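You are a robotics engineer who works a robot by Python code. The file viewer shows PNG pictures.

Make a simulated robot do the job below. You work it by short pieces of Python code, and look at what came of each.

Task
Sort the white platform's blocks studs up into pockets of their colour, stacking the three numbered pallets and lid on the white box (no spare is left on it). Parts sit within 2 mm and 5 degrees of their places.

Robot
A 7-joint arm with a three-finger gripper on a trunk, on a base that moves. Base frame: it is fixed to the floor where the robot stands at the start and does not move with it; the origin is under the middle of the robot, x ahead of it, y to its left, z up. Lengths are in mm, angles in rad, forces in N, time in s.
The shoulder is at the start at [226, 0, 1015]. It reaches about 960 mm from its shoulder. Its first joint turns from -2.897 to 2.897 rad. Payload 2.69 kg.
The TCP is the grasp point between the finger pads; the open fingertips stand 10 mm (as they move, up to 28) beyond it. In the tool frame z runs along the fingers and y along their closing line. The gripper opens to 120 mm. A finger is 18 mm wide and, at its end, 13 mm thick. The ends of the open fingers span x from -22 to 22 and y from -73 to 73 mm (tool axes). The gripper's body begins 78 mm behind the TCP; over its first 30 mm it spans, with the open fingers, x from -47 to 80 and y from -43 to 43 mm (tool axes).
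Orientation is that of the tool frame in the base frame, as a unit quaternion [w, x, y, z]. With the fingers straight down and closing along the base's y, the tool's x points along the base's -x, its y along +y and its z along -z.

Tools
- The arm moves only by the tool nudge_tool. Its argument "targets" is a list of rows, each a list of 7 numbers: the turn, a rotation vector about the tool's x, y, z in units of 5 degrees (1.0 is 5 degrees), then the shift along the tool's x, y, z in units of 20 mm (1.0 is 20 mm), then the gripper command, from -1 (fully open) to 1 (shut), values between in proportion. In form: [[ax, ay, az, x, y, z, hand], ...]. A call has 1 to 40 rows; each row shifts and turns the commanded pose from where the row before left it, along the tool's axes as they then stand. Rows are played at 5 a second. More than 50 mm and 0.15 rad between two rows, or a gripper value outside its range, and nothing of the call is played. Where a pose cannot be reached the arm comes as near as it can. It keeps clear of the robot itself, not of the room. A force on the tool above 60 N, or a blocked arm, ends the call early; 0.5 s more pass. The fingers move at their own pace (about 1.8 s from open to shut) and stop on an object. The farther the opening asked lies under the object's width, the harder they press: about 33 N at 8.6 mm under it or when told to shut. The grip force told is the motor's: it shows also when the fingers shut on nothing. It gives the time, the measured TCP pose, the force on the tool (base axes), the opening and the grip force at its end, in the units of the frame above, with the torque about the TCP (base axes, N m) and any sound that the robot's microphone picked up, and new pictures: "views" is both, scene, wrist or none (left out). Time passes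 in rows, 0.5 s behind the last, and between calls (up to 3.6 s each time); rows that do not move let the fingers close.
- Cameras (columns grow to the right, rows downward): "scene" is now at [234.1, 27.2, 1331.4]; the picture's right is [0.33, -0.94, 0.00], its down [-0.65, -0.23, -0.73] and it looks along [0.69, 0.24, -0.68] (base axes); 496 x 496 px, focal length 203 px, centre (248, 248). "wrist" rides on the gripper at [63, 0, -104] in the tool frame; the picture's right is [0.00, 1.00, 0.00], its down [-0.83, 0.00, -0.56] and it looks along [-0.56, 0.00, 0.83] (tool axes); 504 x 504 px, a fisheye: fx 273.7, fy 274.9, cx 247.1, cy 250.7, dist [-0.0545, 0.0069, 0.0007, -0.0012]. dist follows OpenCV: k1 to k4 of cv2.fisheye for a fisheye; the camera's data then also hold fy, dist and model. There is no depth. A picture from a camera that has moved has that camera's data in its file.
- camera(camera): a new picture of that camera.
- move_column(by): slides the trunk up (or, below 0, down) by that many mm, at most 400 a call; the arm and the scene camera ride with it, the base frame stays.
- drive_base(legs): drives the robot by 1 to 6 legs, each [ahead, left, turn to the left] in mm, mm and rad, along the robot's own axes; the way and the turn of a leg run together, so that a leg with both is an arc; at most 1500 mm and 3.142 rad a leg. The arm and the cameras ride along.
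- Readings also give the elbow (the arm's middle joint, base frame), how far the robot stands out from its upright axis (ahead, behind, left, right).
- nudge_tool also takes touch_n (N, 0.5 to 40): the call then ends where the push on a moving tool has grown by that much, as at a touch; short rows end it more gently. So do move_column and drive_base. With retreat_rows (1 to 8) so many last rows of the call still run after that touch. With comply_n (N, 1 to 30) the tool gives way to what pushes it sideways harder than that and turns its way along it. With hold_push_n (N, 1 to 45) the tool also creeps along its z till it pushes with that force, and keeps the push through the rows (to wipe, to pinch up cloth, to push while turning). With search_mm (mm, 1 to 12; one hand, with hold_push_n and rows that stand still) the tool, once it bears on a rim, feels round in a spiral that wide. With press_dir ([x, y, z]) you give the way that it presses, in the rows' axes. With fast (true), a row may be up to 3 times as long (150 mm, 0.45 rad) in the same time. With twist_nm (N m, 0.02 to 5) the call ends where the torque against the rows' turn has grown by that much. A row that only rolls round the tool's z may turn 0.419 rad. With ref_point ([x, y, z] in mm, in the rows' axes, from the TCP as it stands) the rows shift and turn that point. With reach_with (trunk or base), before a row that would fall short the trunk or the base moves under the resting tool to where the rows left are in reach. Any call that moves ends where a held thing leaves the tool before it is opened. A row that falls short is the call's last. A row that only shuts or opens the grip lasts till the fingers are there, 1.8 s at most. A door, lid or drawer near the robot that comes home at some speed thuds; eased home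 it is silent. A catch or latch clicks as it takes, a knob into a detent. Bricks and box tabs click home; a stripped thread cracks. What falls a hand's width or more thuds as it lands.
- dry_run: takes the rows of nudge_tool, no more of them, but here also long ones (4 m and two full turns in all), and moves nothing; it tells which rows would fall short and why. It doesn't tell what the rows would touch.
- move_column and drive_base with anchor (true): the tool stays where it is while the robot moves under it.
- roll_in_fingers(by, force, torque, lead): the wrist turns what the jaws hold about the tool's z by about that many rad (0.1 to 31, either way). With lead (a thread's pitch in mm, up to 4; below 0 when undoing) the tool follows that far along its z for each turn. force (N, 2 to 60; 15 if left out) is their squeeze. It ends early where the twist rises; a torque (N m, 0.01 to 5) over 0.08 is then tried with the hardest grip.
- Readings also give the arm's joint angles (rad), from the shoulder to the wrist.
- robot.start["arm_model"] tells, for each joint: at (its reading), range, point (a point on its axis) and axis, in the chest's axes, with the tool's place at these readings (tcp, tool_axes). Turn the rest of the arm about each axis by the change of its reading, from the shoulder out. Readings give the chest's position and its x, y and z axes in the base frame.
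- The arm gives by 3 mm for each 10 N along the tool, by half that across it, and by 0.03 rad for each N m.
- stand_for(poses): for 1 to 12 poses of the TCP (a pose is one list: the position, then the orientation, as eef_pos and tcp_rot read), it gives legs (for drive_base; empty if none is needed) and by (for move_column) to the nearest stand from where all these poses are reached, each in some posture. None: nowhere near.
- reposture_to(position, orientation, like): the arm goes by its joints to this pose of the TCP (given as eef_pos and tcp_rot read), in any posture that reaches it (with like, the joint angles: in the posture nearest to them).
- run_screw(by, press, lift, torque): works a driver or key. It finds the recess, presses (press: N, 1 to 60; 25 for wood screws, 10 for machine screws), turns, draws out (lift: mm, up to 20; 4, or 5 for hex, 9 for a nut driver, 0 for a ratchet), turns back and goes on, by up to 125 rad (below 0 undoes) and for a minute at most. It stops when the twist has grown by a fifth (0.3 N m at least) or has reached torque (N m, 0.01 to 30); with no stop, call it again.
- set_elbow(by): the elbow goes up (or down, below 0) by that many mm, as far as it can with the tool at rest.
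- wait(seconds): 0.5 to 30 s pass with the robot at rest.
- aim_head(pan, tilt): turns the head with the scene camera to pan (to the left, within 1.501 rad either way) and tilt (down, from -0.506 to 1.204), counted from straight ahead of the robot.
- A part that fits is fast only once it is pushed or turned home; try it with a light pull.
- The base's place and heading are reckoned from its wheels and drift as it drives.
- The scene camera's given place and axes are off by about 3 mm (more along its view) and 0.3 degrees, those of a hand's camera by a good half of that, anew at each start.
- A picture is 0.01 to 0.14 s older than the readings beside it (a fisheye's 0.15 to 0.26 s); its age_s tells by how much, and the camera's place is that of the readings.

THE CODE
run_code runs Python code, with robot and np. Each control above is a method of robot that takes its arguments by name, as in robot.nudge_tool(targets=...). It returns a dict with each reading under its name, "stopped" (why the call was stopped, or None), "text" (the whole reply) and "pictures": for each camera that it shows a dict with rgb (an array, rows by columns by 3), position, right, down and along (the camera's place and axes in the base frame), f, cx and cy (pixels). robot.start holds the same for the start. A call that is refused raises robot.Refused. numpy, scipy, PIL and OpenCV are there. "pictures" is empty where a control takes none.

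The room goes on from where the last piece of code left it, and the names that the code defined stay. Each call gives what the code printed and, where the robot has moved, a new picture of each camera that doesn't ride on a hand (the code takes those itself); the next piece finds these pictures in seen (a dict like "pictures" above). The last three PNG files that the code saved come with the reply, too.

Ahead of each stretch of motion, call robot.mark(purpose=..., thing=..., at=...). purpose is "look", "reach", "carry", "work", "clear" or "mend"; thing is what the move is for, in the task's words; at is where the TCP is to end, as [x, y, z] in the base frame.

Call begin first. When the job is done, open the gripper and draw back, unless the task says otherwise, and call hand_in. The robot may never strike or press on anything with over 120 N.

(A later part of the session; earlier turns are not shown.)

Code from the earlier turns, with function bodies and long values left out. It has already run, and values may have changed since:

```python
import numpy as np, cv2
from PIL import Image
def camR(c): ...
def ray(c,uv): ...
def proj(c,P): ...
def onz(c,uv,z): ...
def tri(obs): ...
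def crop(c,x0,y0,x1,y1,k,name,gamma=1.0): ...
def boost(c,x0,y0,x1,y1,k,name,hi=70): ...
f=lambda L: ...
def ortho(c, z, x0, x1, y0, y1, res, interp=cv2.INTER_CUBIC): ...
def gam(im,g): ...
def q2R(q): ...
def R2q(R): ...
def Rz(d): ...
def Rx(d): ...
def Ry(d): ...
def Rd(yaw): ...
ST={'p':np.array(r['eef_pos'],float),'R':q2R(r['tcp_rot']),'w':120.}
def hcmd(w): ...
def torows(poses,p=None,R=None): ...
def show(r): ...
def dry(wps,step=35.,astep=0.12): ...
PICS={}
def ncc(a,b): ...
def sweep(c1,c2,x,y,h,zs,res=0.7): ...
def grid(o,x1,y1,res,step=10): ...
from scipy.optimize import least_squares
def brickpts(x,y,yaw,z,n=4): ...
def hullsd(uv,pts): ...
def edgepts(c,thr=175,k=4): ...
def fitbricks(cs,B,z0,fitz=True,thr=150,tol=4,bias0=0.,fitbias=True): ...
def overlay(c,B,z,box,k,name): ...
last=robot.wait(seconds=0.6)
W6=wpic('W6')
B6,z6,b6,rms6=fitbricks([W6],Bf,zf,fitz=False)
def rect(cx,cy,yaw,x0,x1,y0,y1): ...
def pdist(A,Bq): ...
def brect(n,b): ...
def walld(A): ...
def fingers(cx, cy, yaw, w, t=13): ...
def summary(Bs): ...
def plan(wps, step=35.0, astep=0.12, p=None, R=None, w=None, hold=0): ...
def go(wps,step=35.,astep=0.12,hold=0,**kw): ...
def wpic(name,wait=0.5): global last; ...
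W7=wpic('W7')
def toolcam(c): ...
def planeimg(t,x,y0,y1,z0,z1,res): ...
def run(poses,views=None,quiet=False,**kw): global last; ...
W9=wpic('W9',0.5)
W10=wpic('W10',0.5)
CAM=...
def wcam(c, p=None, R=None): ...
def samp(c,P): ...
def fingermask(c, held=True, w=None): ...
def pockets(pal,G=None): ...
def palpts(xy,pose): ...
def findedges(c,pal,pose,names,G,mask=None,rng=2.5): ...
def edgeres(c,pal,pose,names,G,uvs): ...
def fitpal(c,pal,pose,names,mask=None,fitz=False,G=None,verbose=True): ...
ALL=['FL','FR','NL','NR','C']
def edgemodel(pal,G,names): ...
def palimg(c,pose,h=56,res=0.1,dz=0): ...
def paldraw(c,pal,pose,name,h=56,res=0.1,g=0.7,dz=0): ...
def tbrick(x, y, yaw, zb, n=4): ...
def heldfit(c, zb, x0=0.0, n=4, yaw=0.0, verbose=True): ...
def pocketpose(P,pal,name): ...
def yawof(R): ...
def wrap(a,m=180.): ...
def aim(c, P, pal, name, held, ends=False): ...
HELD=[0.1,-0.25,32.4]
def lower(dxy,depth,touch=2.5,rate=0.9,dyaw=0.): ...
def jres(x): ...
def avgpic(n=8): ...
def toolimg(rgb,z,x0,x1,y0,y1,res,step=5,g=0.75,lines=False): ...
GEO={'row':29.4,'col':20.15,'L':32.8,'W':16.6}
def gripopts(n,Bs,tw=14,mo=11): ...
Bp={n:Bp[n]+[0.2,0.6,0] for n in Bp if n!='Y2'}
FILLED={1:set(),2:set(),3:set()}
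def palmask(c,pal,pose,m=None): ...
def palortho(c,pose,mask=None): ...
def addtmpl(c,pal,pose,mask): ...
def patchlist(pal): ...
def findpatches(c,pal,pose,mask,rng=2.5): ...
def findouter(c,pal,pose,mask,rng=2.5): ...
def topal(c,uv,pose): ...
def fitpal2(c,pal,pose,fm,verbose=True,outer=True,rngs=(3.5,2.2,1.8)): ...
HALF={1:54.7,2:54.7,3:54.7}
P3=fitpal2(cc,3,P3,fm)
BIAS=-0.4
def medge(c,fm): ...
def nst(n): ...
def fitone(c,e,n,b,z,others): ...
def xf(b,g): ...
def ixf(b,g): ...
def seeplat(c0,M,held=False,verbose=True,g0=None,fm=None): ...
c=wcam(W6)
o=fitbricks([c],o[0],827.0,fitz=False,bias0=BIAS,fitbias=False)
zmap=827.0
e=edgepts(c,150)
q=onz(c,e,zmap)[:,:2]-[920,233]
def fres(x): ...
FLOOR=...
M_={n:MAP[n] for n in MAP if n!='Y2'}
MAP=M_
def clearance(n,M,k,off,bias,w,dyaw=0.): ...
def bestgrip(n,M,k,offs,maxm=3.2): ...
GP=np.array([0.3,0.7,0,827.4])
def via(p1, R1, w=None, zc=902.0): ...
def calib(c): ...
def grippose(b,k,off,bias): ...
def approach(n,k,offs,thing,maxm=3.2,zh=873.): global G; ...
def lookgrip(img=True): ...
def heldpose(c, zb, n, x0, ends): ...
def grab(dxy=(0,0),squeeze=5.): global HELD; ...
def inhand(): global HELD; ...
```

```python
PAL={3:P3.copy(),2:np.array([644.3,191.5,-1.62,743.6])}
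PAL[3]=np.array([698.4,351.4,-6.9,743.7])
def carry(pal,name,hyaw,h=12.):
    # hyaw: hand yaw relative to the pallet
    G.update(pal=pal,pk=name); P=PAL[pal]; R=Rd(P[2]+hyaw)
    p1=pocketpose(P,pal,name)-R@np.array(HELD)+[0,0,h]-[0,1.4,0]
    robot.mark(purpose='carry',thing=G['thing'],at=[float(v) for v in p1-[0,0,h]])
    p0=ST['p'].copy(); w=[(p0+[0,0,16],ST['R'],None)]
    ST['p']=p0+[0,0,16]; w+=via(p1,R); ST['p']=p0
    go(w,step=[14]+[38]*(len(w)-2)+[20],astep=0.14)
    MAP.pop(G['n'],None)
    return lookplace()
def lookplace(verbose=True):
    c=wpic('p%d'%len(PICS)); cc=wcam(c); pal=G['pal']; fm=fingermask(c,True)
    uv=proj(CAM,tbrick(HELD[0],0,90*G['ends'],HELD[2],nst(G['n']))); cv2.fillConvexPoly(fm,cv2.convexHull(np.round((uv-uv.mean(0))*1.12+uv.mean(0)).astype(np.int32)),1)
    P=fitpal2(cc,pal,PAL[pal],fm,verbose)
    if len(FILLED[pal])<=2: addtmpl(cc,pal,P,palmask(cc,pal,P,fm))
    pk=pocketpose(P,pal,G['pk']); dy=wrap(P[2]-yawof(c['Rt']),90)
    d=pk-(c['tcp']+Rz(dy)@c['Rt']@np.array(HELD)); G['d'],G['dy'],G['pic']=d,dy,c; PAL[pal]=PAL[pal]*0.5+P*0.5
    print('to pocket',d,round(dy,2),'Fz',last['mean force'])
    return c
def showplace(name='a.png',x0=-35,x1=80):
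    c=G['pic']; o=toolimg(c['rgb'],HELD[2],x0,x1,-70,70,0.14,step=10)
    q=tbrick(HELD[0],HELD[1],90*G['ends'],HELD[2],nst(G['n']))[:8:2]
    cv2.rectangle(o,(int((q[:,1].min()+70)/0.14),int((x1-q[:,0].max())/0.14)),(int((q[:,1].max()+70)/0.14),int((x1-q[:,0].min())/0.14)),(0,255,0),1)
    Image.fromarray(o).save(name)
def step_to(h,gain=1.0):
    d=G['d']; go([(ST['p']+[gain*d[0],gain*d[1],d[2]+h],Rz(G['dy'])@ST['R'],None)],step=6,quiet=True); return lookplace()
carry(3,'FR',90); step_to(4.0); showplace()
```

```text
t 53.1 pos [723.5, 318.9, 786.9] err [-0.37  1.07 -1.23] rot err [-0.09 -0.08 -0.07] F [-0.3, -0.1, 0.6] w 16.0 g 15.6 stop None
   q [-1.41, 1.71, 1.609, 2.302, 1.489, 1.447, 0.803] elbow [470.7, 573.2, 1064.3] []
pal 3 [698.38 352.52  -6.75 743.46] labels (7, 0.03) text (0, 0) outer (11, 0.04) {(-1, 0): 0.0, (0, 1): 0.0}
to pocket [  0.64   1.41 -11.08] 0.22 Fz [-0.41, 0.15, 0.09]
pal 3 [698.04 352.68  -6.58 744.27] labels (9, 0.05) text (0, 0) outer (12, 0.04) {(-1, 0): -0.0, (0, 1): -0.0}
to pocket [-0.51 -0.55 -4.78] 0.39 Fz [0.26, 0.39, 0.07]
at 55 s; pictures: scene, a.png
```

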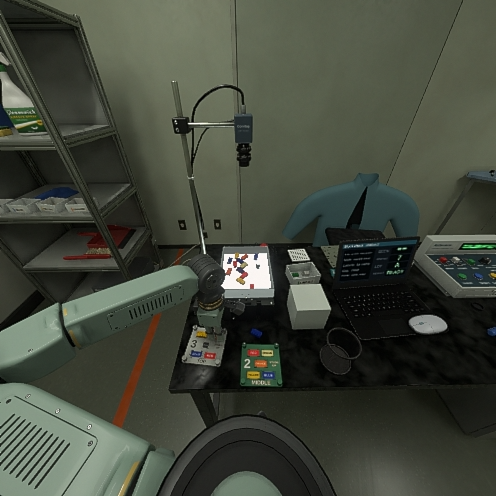

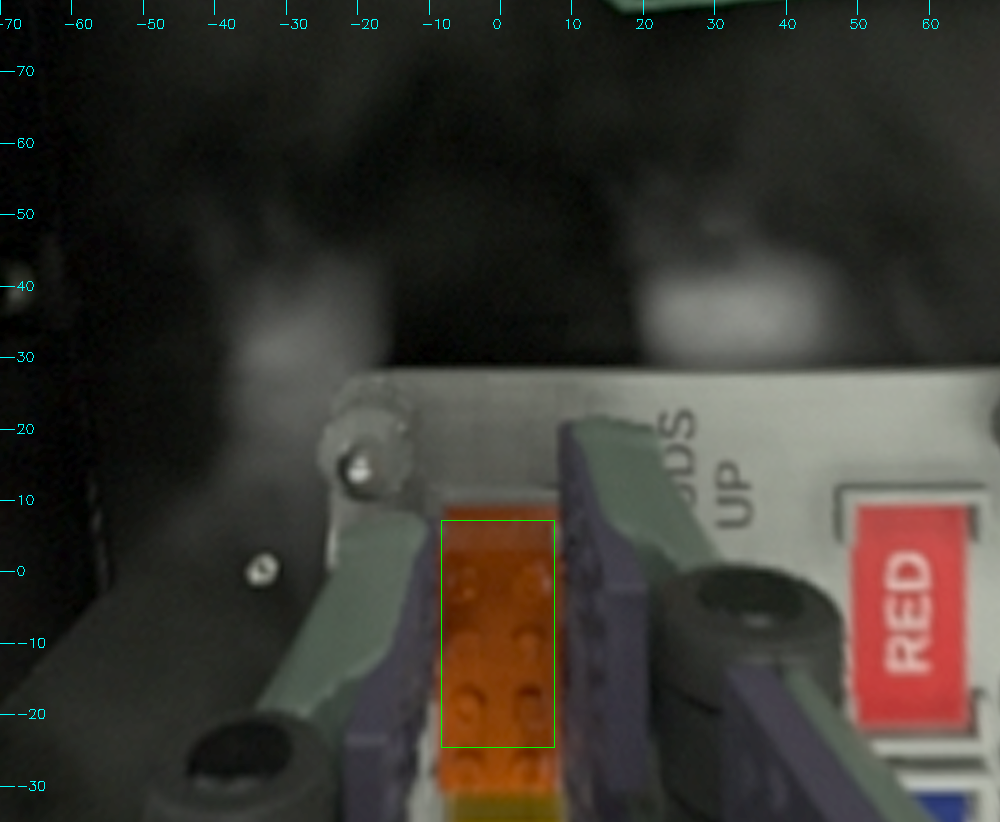

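```python
def fingermask(c,held=True,w=None):
    w=c['w'] if w is None else w
    m=np.zeros((504,504),np.uint8); tip=29.5-max(0,w-32)**2/430; h=w/2
    def hull(P):
        cv2.fillConvexPoly(m,cv2.convexHull(np.round(proj(CAM,np.array(P))).astype(np.int32)),1)
    for s,hx in((-1,9.3),(1,22.3)):
        hull([[x,s*y,z] for x in np.linspace(-hx,hx,4) for y in(h-0.2,h+13.8) for z in np.linspace(tip-48,tip+0.7,5)])
        hull([[x,s*(h+14+8.3*np.cos(t)),tip-50+8.3*np.sin(t)] for x in np.linspace(-hx-1,hx+1,4) for t in np.linspace(0,6.28,16)])
        for u0,u1 in((0,.25),(.25,.5),(.5,.75),(.75,1)):
            hull([[x,s*((h+14)*(1-u)+30*u+dy),(tip-50)*(1-u)-80*u] for x in np.linspace(-hx,hx,4) for dy in(-9,4.5+6*u1) for u in(u0,u1)])
    m[362:]=1
    return m
c=G['pic']; o=gam(c['rgb'],0.7).copy(); o=cv2.resize(o,None,fx=2,fy=2,interpolation=cv2.INTER_CUBIC)
def drawmask(c):
    o=cv2.resize(gam(c['rgb'],0.7),None,fx=2,fy=2,interpolation=cv2.INTER_CUBIC); m=cv2.resize(fingermask(c),None,fx=2,fy=2,interpolation=cv2.INTER_NEAREST)
    cs,_=cv2.findContours(m,cv2.RETR_LIST,cv2.CHAIN_APPROX_NONE); cv2.drawContours(o,cs,-1,(0,255,255),1); return o[250:760,150:860]
Image.fromarray(np.vstack([drawmask(c),drawmask(W7)])).save('a.png')
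lookplace();
```

```text
pal 3 [698.05 353.29  -6.71 743.97] labels (11, 0.04) text (4, 0.01) outer (13, 0.07) {(-1, 0): 0.04, (0, 1): -0.0}
to pocket [-0.67 -0.1  -5.18] 0.26 Fz [-0.06, 0.51, 0.15]
at 55 s; pictures: scene, a.png
```

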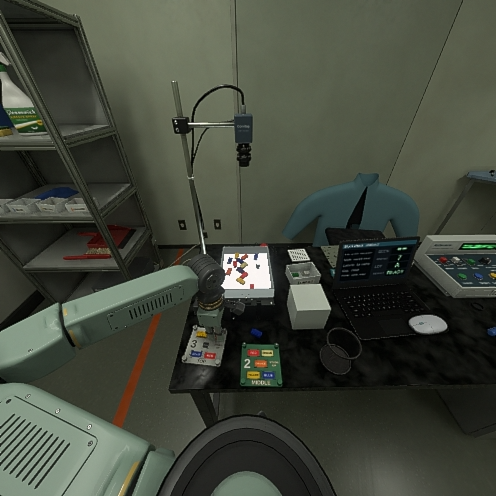

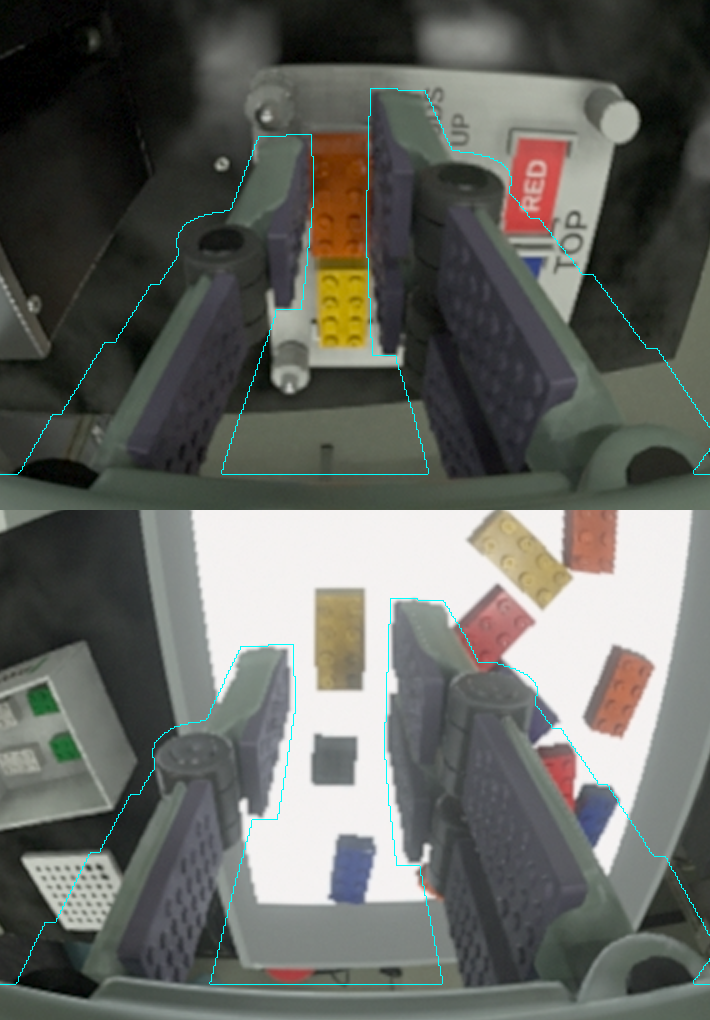

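```python
def fingermask(c,held=True,w=None):
    w=c['w'] if w is None else w
    m=np.zeros((504,504),np.uint8); tip=29.5-max(0,w-32)**2/430; h=w/2
    def hull(P):
        cv2.fillConvexPoly(m,cv2.convexHull(np.round(proj(CAM,np.array(P))).astype(np.int32)),1)
    for s,hx in((-1,9.2),(1,22.2)):
        hull([[x,s*y,z] for x in np.linspace(-hx,hx,4) for y in(h-0.1,h+13.3) for z in np.linspace(tip-48,tip+0.5,5)])
        hull([[x,s*(h+13.5+7.6*np.cos(t)),tip-51+7.6*np.sin(t)] for x in np.linspace(-hx,hx,4) for t in np.linspace(0,6.28,16)])
        for u0,u1 in((0,.25),(.25,.5),(.5,.75),(.75,1)):
            hull([[x,s*((h+13.5)*(1-u)+28*u+dy),(tip-51)*(1-u)-80*u] for x in np.linspace(-hx,hx,4) for dy in(-8,3.2) for u in(u0,u1)])
    m[362:]=1
    return m
def patchlist(pal):
    L=[(3,-29,4,5),(3,-37,4,5),(3,-45,4,4),(-5,-38,3.5,5.5),(6,38,7,9),(-6,38,7,9)]
    L+=[(-47.5,y,4,5) for y in((-8,0,8) if pal==3 else (-18,-9,0,9,18))]
    for n,(x,y,l) in pockets(pal).items():
        if n not in FILLED[pal] and l>20: L+=[(x,y+s*6,4,5) for s in(-1,0,1)]
    return L
WH=2.9; LIN={1:16.4,2:16.4,3:16.4}
def findnear(c,pal,pose,mask,rng=2.):
    # inner top edge of the end walls that hide their label's end
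    camp=Rz(pose[2]).T@(c['position']-[pose[0],pose[1],pose[3]]); ts=np.arange(-rng,min(rng,1.6)+1e-6,0.1); XY=[];NR=[];UV=[]
    ch=lambda q:q/(q.sum(-1,keepdims=True)+30)
    for n,(x,y,L) in pockets(pal).items():
        if n in FILLED[pal] or L<20: continue
        for s in(-1,1):
            if (camp[1]-y-s*L/2)*s<12: continue
            for t in np.linspace(-5.5,5.5,7):
                xy=np.array([x+t,y+s*LIN[pal]]); nr=np.array([0.,s]); col,uv=samp(c,palpts(xy+ts[:,None]*nr,pose)+[0,0,WH])
                if uv.min()<3 or uv.max()>500 or mask[np.round(uv[:,1]).astype(int),np.round(uv[:,0]).astype(int)].any(): continue
                cc=ch(col); a=cc[:4].mean(0); b=cc[-4:].mean(0)
                if np.linalg.norm(a-b)<0.06: continue
                f=(cc-a)@(b-a)/((b-a)@(b-a)); j=np.where((f[:-1]<0.5)&(f[1:]>=0.5))[0]
                if len(j)!=1: continue
                j=j[0]; XY.append(xy);NR.append(nr); UV.append(uv[j]+(0.5-f[j])/(f[j+1]-f[j])*(uv[j+1]-uv[j]))
    return [np.array(q).reshape(-1,2) for q in(XY,NR,UV)]
def fitpal2(c,pal,pose,fm,verbose=True,outer=True,rngs=(3.5,2.2,1.8),wn=1.,zprior=0.04):
    pose=np.array(pose,float); names=[n for n in ALL if n not in FILLED[pal]]; z0=pose[3]
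    for it,rng in enumerate(rngs):
        mask=palmask(c,pal,pose,fm)
        uvs=findedges(c,pal,pose,names,GEO,mask,rng) if names else np.zeros((0,2)); pxy,puv=findpatches(c,pal,pose,mask,rng); onr,ouv=findouter(c,pal,pose,mask,rng)
        nxy,nnr,nuv=findnear(c,pal,pose,mask,rng)
        def parts(x):
            return (edgeres(c,pal,x,names,GEO,uvs) if (~np.isnan(uvs[:,0])).any() else np.zeros(0)),(topal(c,puv,x)-pxy).ravel(),((topal(c,ouv,x)*onr).sum(1)-HALF[pal]),((topal(c,nuv,x+[0,0,0,WH])-nxy)*nnr).sum(1)
        def fn(x):
            a,b,d,e=parts(x); return np.r_[a,2*b,d*(0.7 if outer else 0),e*wn*(it>0),(x[3]-z0)*zprior]
        so=least_squares(fn,pose,loss='soft_l1',f_scale=0.2); pose=so.x
    a,b,d,e=parts(pose); rm=lambda e:(len(e),round(float(np.sqrt(np.mean(e**2))),2) if len(e) else 0)
    sd=np.sqrt(np.diag(np.linalg.inv(so.jac.T@so.jac+1e-9*np.eye(4))))*0.15
    if verbose: print('pal',pal,pose,'sd',sd,'lab',rm(a),'txt',rm(b),'out',rm(d),'near',len(e),e.mean().round(2) if len(e) else 0)
    return pose
for nm in('W11','W12','W13','W14','W17','W18','W19'):
    c=PICS[nm]; fitpal2(wcam(c),3,PAL[3],fingermask(c),wn=0)
c=G['pic']; fitpal2(wcam(c),3,PAL[3],fingermask(c),wn=0)
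Image.fromarray(np.vstack([drawmask(c),drawmask(W7)])).save('a.png')
```

```text
pal 3 [698.78 352.73  -6.7  742.67] sd [0.02 0.02 0.03 0.07] lab (78, 0.08) txt (30, 0.02) out (39, 0.1) near 7 -0.32
pal 3 [698.02 351.62  -6.85 743.79] sd [0.02 0.02 0.03 0.06] lab (82, 0.2) txt (32, 0.03) out (41, 0.09) near 7 -0.39
pal 3 [698.37 351.54  -6.86 742.87] sd [0.02 0.02 0.03 0.06] lab (79, 0.19) txt (32, 0.03) out (40, 0.13) near 7 -0.27
pal 3 [698.66 351.93  -6.87 741.9 ] sd [0.02 0.02 0.03 0.05] lab (84, 0.23) txt (32, 0.03) out (41, 0.09) near 7 -0.31
pal 3 [699.9  351.14  -6.89 743.67] sd [0.02 0.02 0.03 0.05] lab (82, 0.15) txt (32, 0.03) out (43, 0.09) near 7 -0.23
pal 3 [698.79 350.94  -6.85 743.81] sd [0.02 0.02 0.03 0.05] lab (83, 0.13) txt (32, 0.03) out (42, 0.08) near 7 -0.26
pal 3 [697.59 351.42  -6.86 743.64] sd [0.02 0.02 0.03 0.06] lab (80, 0.09) txt (32, 0.03) out (43, 0.09) near 7 -0.4
pal 3 [698.06 353.25  -6.76 744.  ] sd [0.07 0.12 0.06 0.15] lab (17, 0.05) txt (14, 0.03) out (17, 0.07) near 15 0.15
at 55 s; pictures: a.png
```

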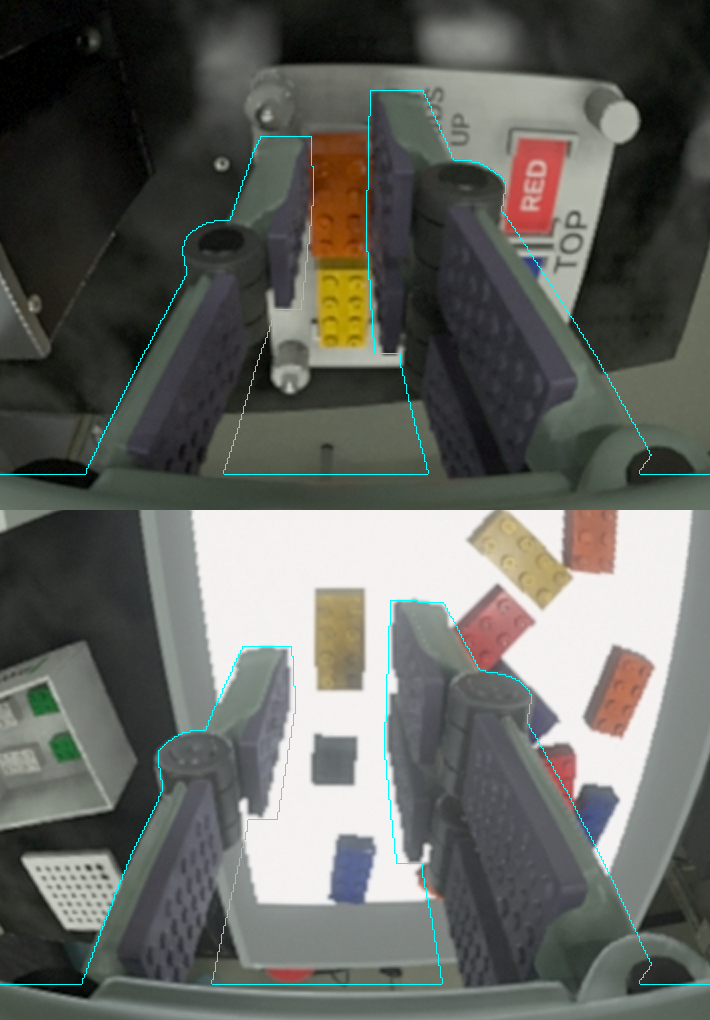

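```python
GEO={'row':29.4,'col':20.35,'L':33.2,'W':16.6}; LIN={1:16.35,2:16.35,3:16.35}
def lookplace(verbose=True,c=None):
    c=wpic('p%d'%len(PICS)) if c is None else c
    cc=wcam(c); pal=G['pal']; fm=fingermask(c,True)
    uv=proj(CAM,tbrick(HELD[0],0,90*G['ends'],HELD[2],nst(G['n']))); cv2.fillConvexPoly(fm,cv2.convexHull(np.round((uv-uv.mean(0))*1.08+uv.mean(0)).astype(np.int32)),1)
    P=fitpal2(cc,pal,PAL[pal],fm,verbose)
    if len(FILLED[pal])<=2: addtmpl(cc,pal,P,palmask(cc,pal,P,fm))
    pk=pocketpose(P,pal,G['pk']); dy=wrap(P[2]-yawof(c['Rt']),90)
    d=pk-(c['tcp']+Rz(dy)@c['Rt']@np.array(HELD)); G['d'],G['dy'],G['pic']=d,dy,c; PAL[pal]=PAL[pal]*0.5+P*0.5
    print('to pocket',d,round(dy,2),'Fz',last.get('mean force'))
    return c
def insert(tol=0.3,tries=4,low=0.):
    # line up just over the walls, then go down to the touch; ends with a check by the picture
    for i in range(tries):
        d=G['d']
        if -d[2]>4.6 or (np.abs(d[:2]).max()>0.9): step_to(3.7); d=G['d']
        if np.abs(d[:2]).max()>0.9: continue
        p=ST['p'].copy(); R=Rz(G['dy'])@ST['R']; up=max(0,3.5+d[2]) if -d[2]>1.5 else 0
        poses=[(p+[d[0],d[1],up],R,ST['w'])] if np.abs(d[:2]).max()>0.15 else []
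        depth=-d[2]+(1.6 if not low else -low); m=int(np.ceil(depth/1.1))
        poses+=[(p+[d[0],d[1],-depth*(j+1)/m],R,ST['w']) for j in range(m)]
        run(poses,touch_n=3.5,quiet=True); lookplace()
        if -G['d'][2]<1.2+low: return True
    return False
lookplace(c=G['pic']); print(insert()); showplace()
```

```text
pal 3 [698.08 353.23  -6.77 744.04] sd [0.06 0.1  0.06 0.14] lab (17, 0.05) txt (14, 0.03) out (17, 0.07) near 8 -0.03
to pocket [-0.7  -0.39 -5.11] 0.2 Fz [-0.06, 0.51, 0.15]
pal 3 [698.9  352.1   -6.6  744.17] sd [0.08 0.14 0.08 0.17] lab (16, 0.08) txt (12, 0.03) out (17, 0.07) near 7 -0.03
to pocket [-0.38  0.06 -2.98] -0.28 Fz [-0.04, -0.16, -0.3]
STOPPED stopped in row 6: the force on the tool changed by as much as was asked; the commanded pose now lies on the row's line, as far along as the tool got
pal 3 [698.02 351.95  -6.62 743.52] sd [0.08 0.14 0.08 0.16] lab (17, 0.06) txt (12, 0.02) out (16, 0.07) near 7 -0.0
to pocket [ 0.13  0.3  -0.63] -0.3 Fz [-0.02, 0.37, -0.44]
True
at 59 s; pictures: scene, a.png
```

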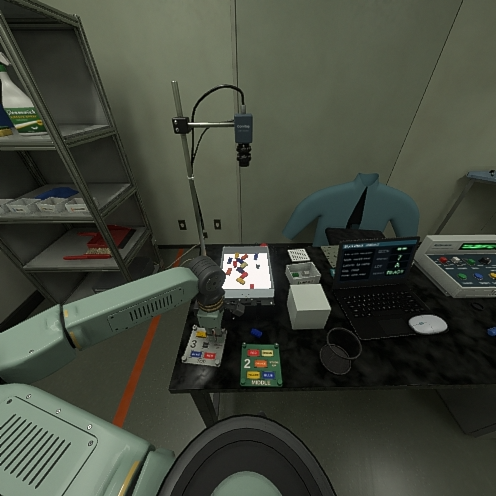

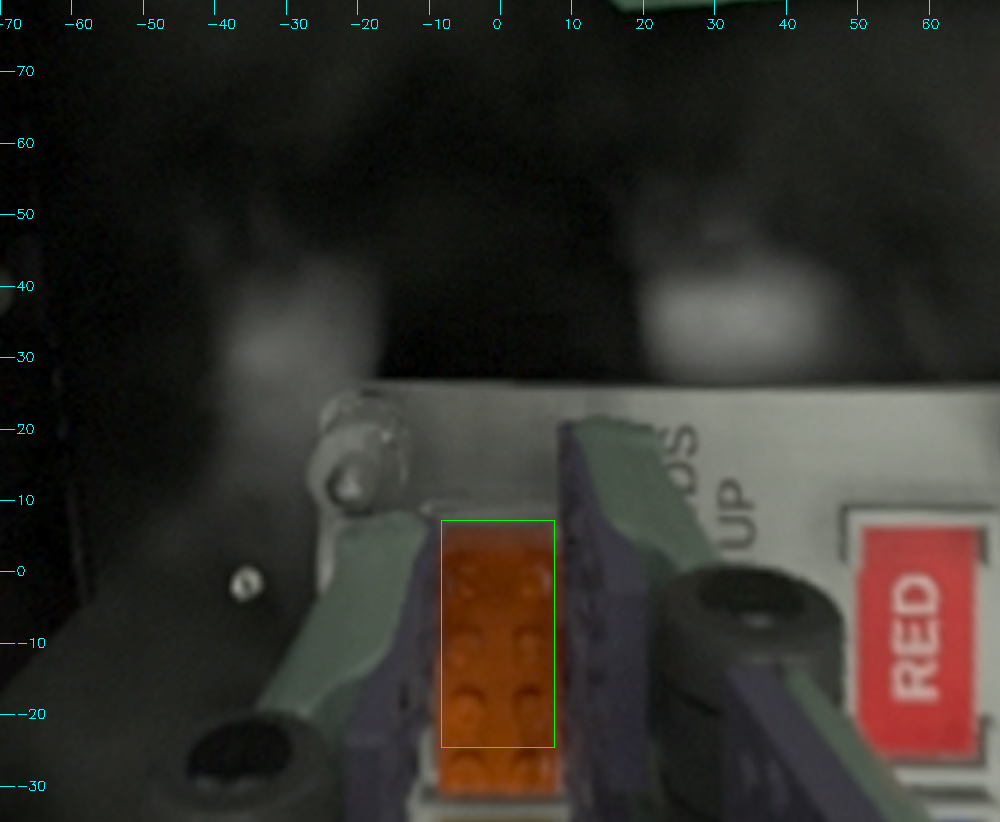

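```python
def release(extra=1.8,wnext=None,check=True):
    wd=31.8 if G['ends'] else 15.8
    robot.mark(purpose='clear',thing=G['thing'],at=[float(v) for v in ST['p']+[0,0,30]])
    r=run([(ST['p'].copy(),ST['R'],wd+extra)],quiet=True); print('open',r['width'],r['gripper_force'],r['contact_force'])
    FILLED[G['pal']].add(G['pk'])
    go([(ST['p']+[0,0,9],None,None),(ST['p']+[0,0,30],None,None)],step=[6,15],quiet=True)
    if check:
        c=wpic('r%d'%len(PICS),0); G['rpic']=c; crop(c,120,60,400,300,3,'c.png',0.75)
release()
approach('K',0,[-1.8],'black block')
if grab(): inhand()
```

```text
open 17.2 0.0 [0.2, 0.6, -0.1]
{'n': 'K', 'k': 0, 'off': -1.8, 'bias': 0.0, 'w': 22.19999999999998, 'thing': 'black block'} [ 3.2 12.6 13.8]
t 64.4 pos [943.6, 190.5, 871.9] err [-0.13  2.08 -0.9 ] rot err [0.   0.   0.33] F [-0.1, -0.9, 1.0] w 22.5 g 0.1 stop None
   q [-0.696, 1.71, 1.482, 1.501, 1.436, 1.669, 2.449] elbow [672.4, 428.8, 1067.4] []
plat [ -0.22   1.18   0.18 826.94] floor in tool 44.86 rms 0.35 moved {}
to grip [  0.04  -0.19 -12.36] -0.04 pts 0
STOPPED stopped in row 4: the force on the tool changed by as much as was asked; the commanded pose now lies on the row's line, as far along as the tool got
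t 66.2 pos [945.0, 189.2, 867.3] err [1.23 0.97 0.  ] rot err [ 0.11 -0.01  0.25] F [0.1, -0.2, 1.0] w 22.5 g 0.0 stop stopped in row 4: the force on the tool changed by as much as was asked; the commanded pose now lies on the row's line, as far along as the tool got
   q [-0.693, 1.705, 1.489, 1.501, 1.442, 1.663, 2.449] elbow [673.9, 427.3, 1068.9] []
at 66 s; pictures: scene, c.png, a.png
```

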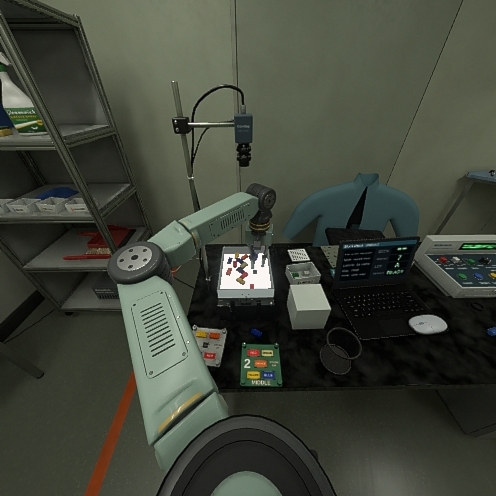

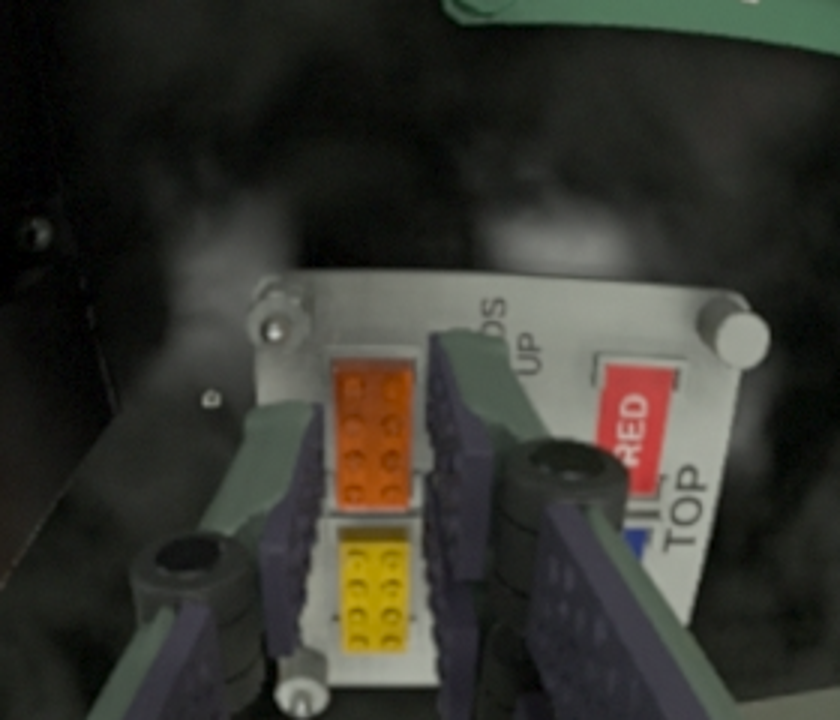

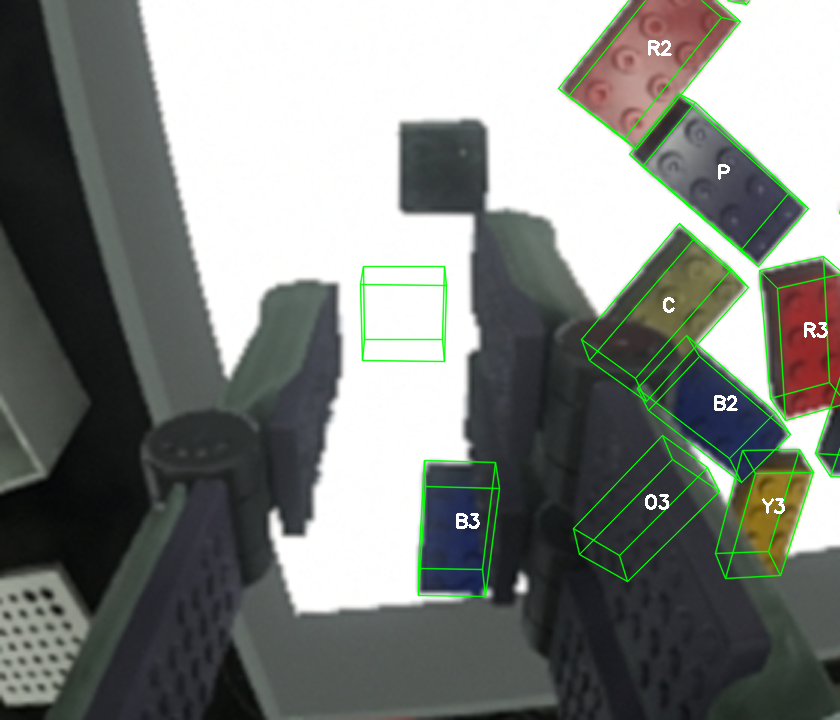

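```python
c=wpic('k1'); cc=wcam(c)
uv=np.array([110+443/3,100+167/3]); q=onz(wcam(G['pic']),uv,833)[0]; print(q, MAP['K'])
MAP['K']=ixf(np.r_[q[:2],-7],[-0.22,1.18,0.18])
g,out,cnt=seeplat(c,MAP,g0=GP); print(out['K'],cnt)
overlay(cc,out,g[3],(60,30,440,340),3,'a.png')
crop(PICS[[k for k in PICS if k.startswith('h')][-1]],60,100,440,370,2.5,'b.png')
```

```text
[917.21 200.81 833.  ] [945.48 188.53  -7.55]
plat [  1.16   1.31   0.1  827.81] floor in tool 39.49 rms 0.4 moved {}
[918.12 200.8   -5.57] {'R1': 238, 'Y1': 287, 'R2': 240, 'P': 215, 'K': 209, 'O2': 288, 'C': 140, 'R3': 224, 'B1': 205, 'B2': 84, 'O3': 0, 'Y3': 86, 'B3': 140}
at 67 s; pictures: scene, a.png, b.png
```

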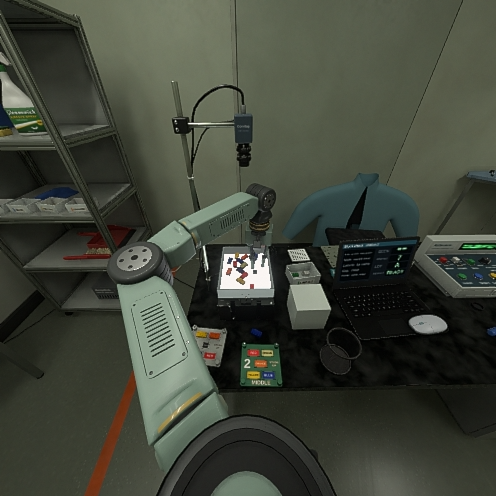

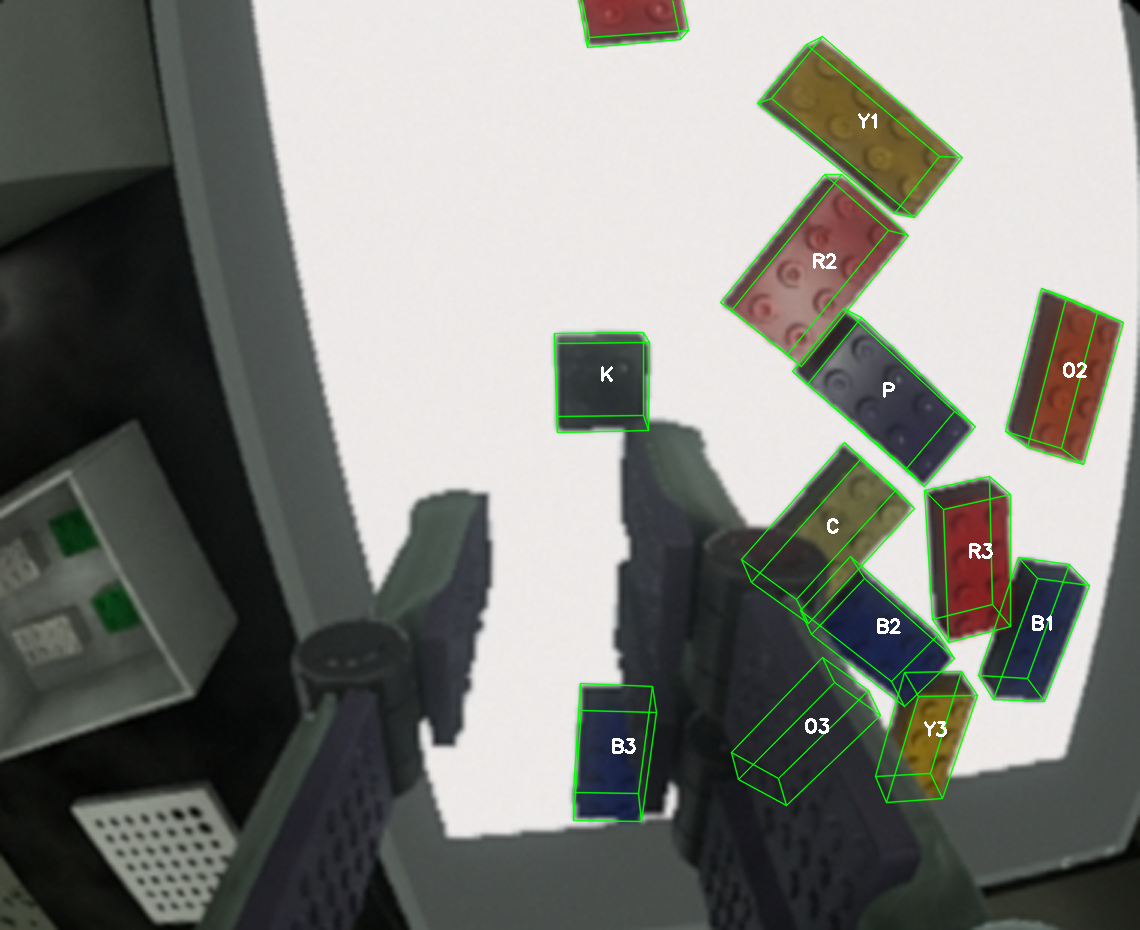

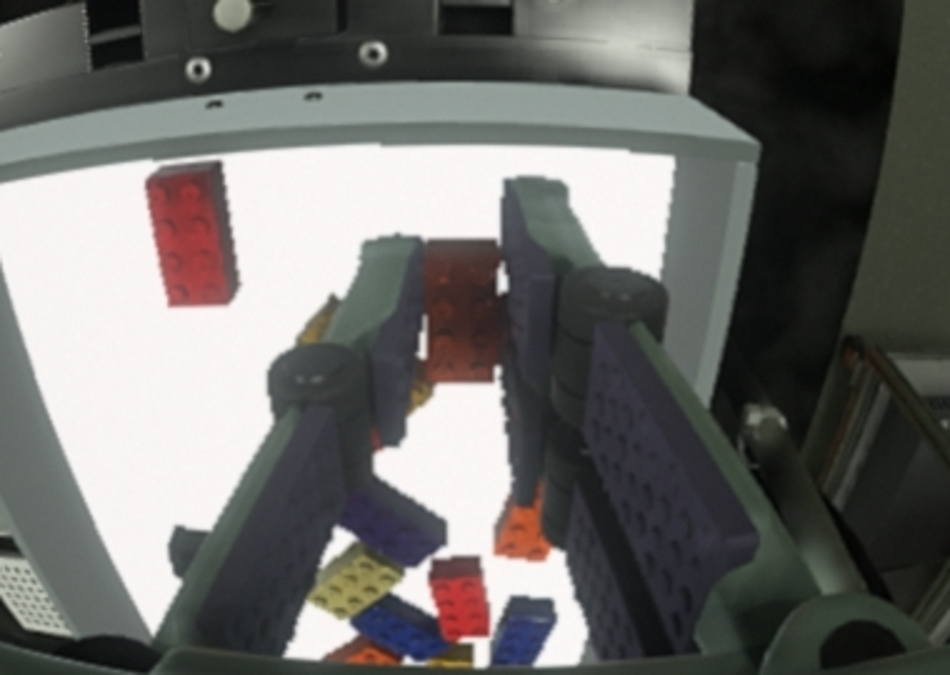

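```python
MAP['K']=ixf(out['K'],g)
for k in(0,1,2,3): print(k,bestgrip('K',MAP,k,[-1.8,1.8]),bestgrip('K',MAP,k,[-1.8]))
c=dict(c); c['rgb']=np.clip((avgpic(8).astype(float)-25)*3,0,255).astype(np.uint8); crop(c,235,130,290,185,12,'a.png')
```

```text
0 (1.8, -0.25, 17.0, array([ 0.4,  0.4, 27.1])) (-1.8, -0.25, 17.0, array([ 0.4,  0.4, 27.5]))
1 (-1.8, 0.0, 19.79999999999999, array([ 2. ,  1.7, 28.2])) (-1.8, 0.0, 19.79999999999999, array([ 2. ,  1.7, 28.2]))
2 (-1.8, 0.0, 22.19999999999998, array([ 3.2,  3.9, 23.3])) (-1.8, 0.0, 22.19999999999998, array([ 3.2,  3.9, 23.3]))
3 (1.8, 0.0, 22.19999999999998, array([ 3.2, 14.7, 24.5])) (-1.8, 0.0, 22.19999999999998, array([ 3.2, 11.1, 28.1]))
at 67 s; pictures: a.png
```

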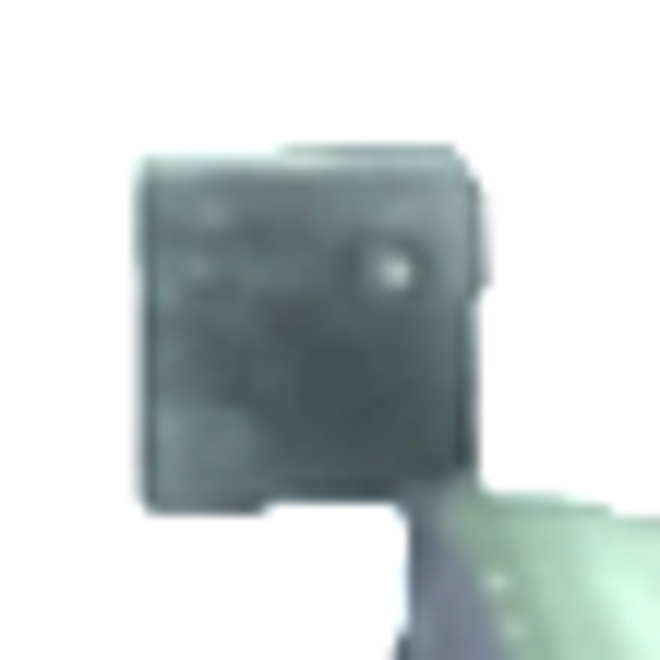

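```python
def approach(n,k,offs,thing,maxm=3.2,zh=873.,purpose='reach',zb=32.5):
    global G
    off,bias,w,cl=bestgrip(n,MAP,k,offs,maxm); G=dict(n=n,k=k,off=off,bias=bias,w=w,thing=thing,zb=zb); print(G,cl)
    xy,yaw=grippose(xf(MAP[n],GP),k,off,bias); p1=np.r_[xy,zh]-[0.3,1.6,-0.3]
    robot.mark(purpose=purpose,thing=thing,at=[float(xy[0]),float(xy[1]),860.])
    if abs(w-ST['w'])<3.1: w=ST['w'] if abs(w-ST['w'])<1 else w
    if ST['p'][0]>800:
        p0=ST['p']; wp=[(np.r_[p0[:2],max(p0[2],zh+2)],None,None),(p1,Rd(yaw),w)]
    else: wp=via(p1,Rd(yaw),w)
    go(wp,step=38,astep=0.14,quiet=True)
    lookgrip()
    return G['ok']
def lookgrip(img=True):
    c=wpic('g%d'%len(PICS)); g,out,cnt=seeplat(c,MAP,g0=GP); n=G['n']
    xy,yaw=grippose(out[n],G['k'],G['off'],G['bias']); dy=wrap(yaw-yawof(c['Rt']),360)
    tip=c['tcp']+c['Rt']@[0,0,30]
    G['d']=np.r_[xy-tip[:2],g[3]+G.get('zb',32.5)-c['tcp'][2]]; G['dy']=dy; G['pic']=c; G['g']=g
    for m in out:
        if cnt.get(m,0)>150 and np.abs((ixf(out[m],g)-MAP[m])/[0.8,0.8,2.5]).max()>1: MAP[m]=ixf(out[m],g)
    # dark pixels on the floor that no known block explains
    cc=wcam(c); m=cv2.dilate(fingermask(c),np.ones((7,7),np.uint8))
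    for q in out: cv2.fillConvexPoly(m,cv2.convexHull(np.round(proj(cc,brickpts(*out[q],g[3],nst(q)))).astype(np.int32)),1)
    m=cv2.dilate(m,np.ones((5,5),np.uint8)); V,U=np.nonzero((m==0)&(c['rgb'][...,2]<150)); uvs=np.c_[U,V]; uvs=uvs[np.hypot(U-247,V-251)<270]
    a=onz(cc,uvs,g[3]); b=onz(cc,uvs,g[3]+36); ins=lambda a:(abs(a[:,0]-920)<101)&(abs(a[:,1]-233.5)<79)
    odd=int((ins(a)&ins(b)).sum())
    G['ok']=cnt.get(n,0)>80 and odd<80
    print('to grip',G['d'],round(dy,2),'pts',cnt.get(n),'unexplained',odd,'q7',last['joint angles'][6])
    if img: overlay(cc,out,g[3],(110,100,390,340),2.5,'a.png')
    return c
if approach('K',1,[-1.8],'black block',purpose='mend') and grab(): inhand()
```

```text
{'n': 'K', 'k': 1, 'off': -1.8, 'bias': 0.0, 'w': 19.79999999999999, 'thing': 'black block', 'zb': 32.5} [ 2.   1.7 28.2]
plat [  2.17   0.29  -0.06 827.55] floor in tool 47.15 rms 0.56 moved {'B1': [1.0, 2.5, -4.2], 'Y3': [-0.3, 0.4, -2.3]}
to grip [  0.22  -0.89 -14.65] -0.09 pts 215 unexplained 0 q7 0.815
t 72.5 pos [916.7, 198.2, 859.1] err [0.01 2.27 0.45] rot err [ 0.16 -0.01  0.09] F [1.2, -0.2, -0.8] w 15.9 g 16.0 stop None
   q [-0.77, 1.773, 1.559, 1.625, 1.37, 1.576, 0.81] elbow [656.5, 445.0, 1088.3] []
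plat [  0.38   0.39   0.02 827.  ] floor in tool 32.1 rms 0.5 moved {}
held [-1.85 -0.25 32.1 ] near,far -2.35 -1.35 skew 0.3 w 15.9
at 73 s; pictures: scene, a.png, b.png
```

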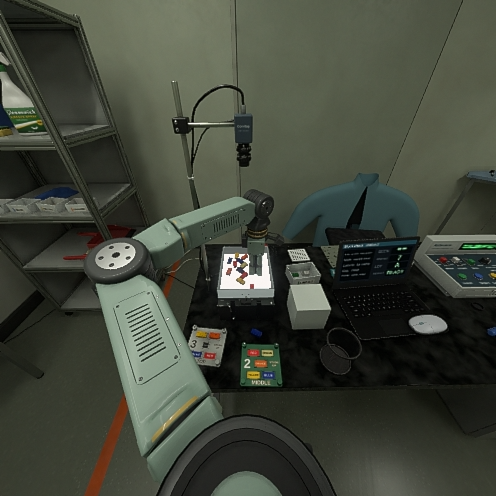

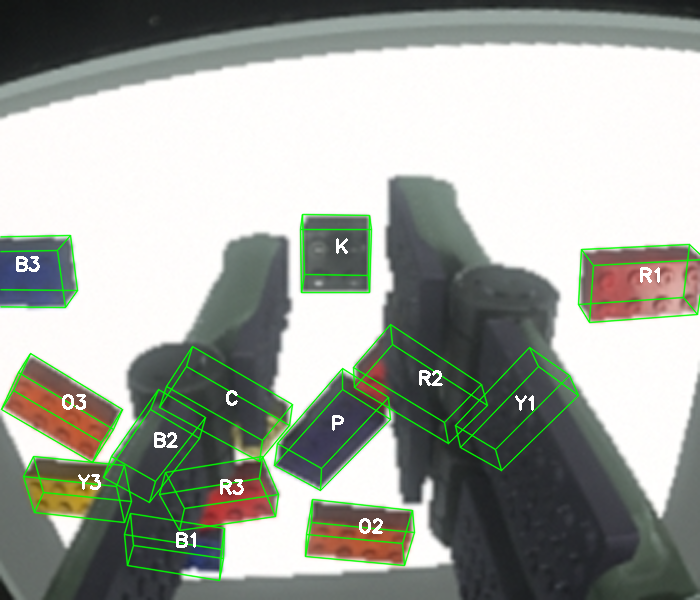

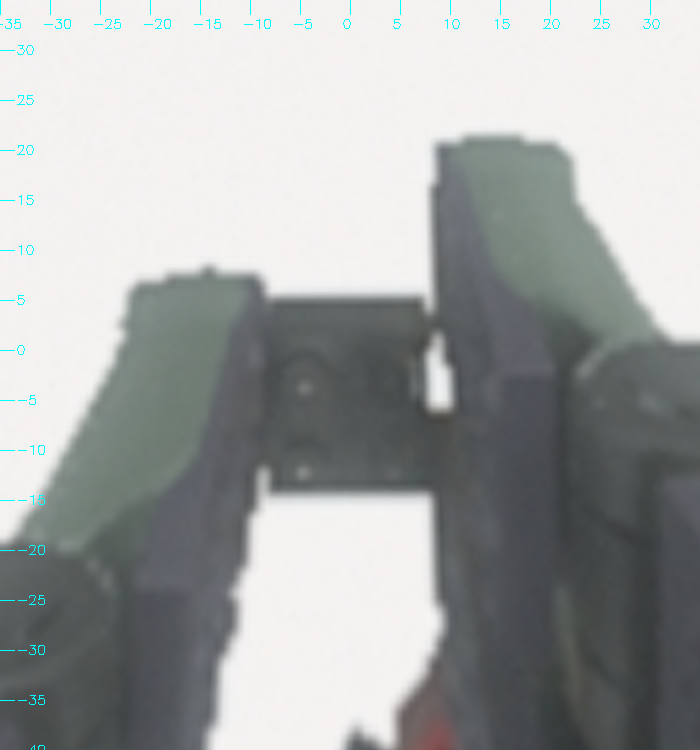

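```python
carry(3,'C',0); showplace('b.png')
if np.abs(G['d'][:2]).max()<4: print(insert())
showplace()
```

```text
t 76.6 pos [696.4, 351.3, 788.3] err [-0.05 -0.02  0.4 ] rot err [-0.23  0.01  0.11] F [-0.1, -0.1, -0.2] w 15.9 g 16.2 stop None
   q [-1.548, 1.506, 1.511, 2.353, 1.574, 1.658, 2.45] elbow [422.4, 585.5, 990.5] []
pal 3 [698.34 352.12  -6.57 741.86] sd [0.03 0.03 0.04 0.09] lab (53, 0.16) txt (24, 0.06) out (25, 0.11) near 0 0
to pocket [  0.03   1.34 -14.54] -0.03 Fz [0.05, -0.03, -0.11]
pal 3 [697.61 353.04  -6.6  743.16] sd [0.03 0.03 0.04 0.08] lab (43, 0.16) txt (24, 0.07) out (28, 0.12) near 0 0
to pocket [ 0.2  -0.77 -3.64] -0.07 Fz [-0.58, 0.11, 0.15]
STOPPED stopped in row 6: the force on the tool changed by as much as was asked; the commanded pose now lies on the row's line, as far along as the tool got
pal 3 [699.49 352.94  -6.56 743.81] sd [0.03 0.03 0.04 0.08] lab (43, 0.15) txt (24, 0.06) out (28, 0.12) near 0 0
to pocket [ 0.38  0.06 -0.89] -0.02 Fz [0.06, -0.18, 0.13]
True
at 81 s; pictures: scene, b.png, a.png
```

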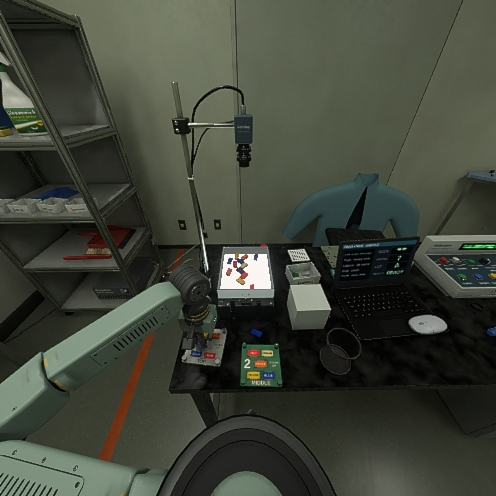

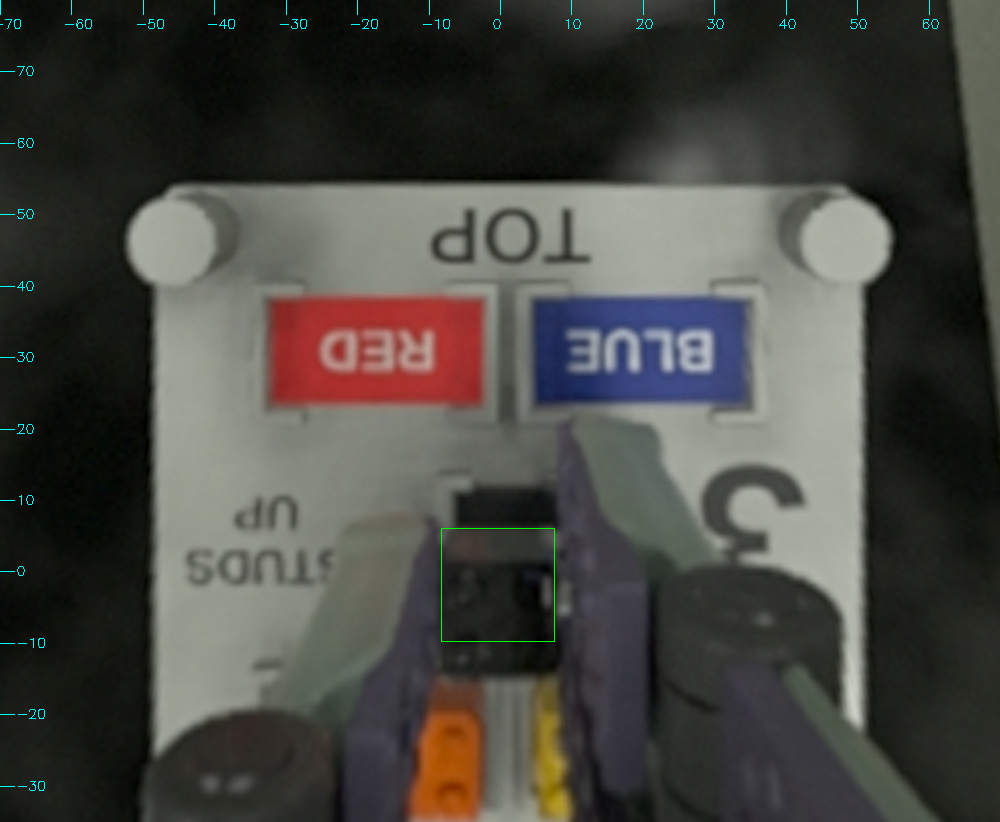

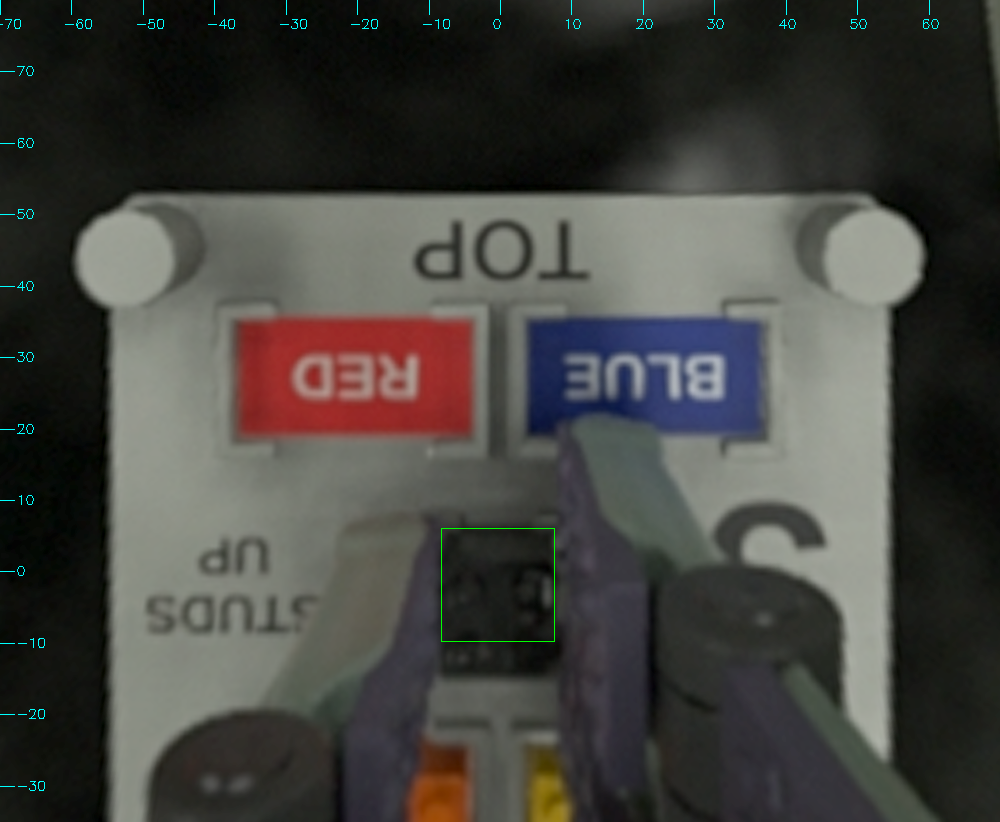

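```python
print(bestgrip('Y1',MAP,1,range(-4,5)))
release()
if approach('Y1',1,range(-4,5),'yellow block') and grab(): inhand()
```

```text
(-4.0, -0.5, 38.19999999999998, array([ 2.7,  2.9, 24.4]))
open 17.0 0.1 [0.0, 0.3, -0.9]
{'n': 'Y1', 'k': 1, 'off': -4.0, 'bias': -0.5, 'w': 38.19999999999998, 'thing': 'yellow block', 'zb': 32.5} [ 2.7  2.9 24.4]
plat [  1.62   0.75   0.03 827.05] floor in tool 44.75 rms 0.37 moved {}
to grip [  0.96   0.25 -12.25] -1.6 pts 276 unexplained 0 q7 -0.141
t 90.1 pos [875.9, 248.7, 859.5] err [-0.45  1.82 -1.55] rot err [ 0.17 -0.19 -0.04] F [-0.3, -1.4, -0.7] w 32.1 g 15.7 stop None
   q [-0.953, 1.815, 1.564, 1.794, 1.335, 1.524, -0.115] elbow [609.4, 492.6, 1103.0] []
plat [  1.25   1.25   0.05 827.78] floor in tool 31.72 rms 0.46 moved {'R2': [-0.6, -1.0, 1.8]}
held [-3.13 -0.25 31.72] near,far -3.45 -2.8 skew -2.3 w 32.1
at 91 s; pictures: scene, c.png, a.png, b.png
```

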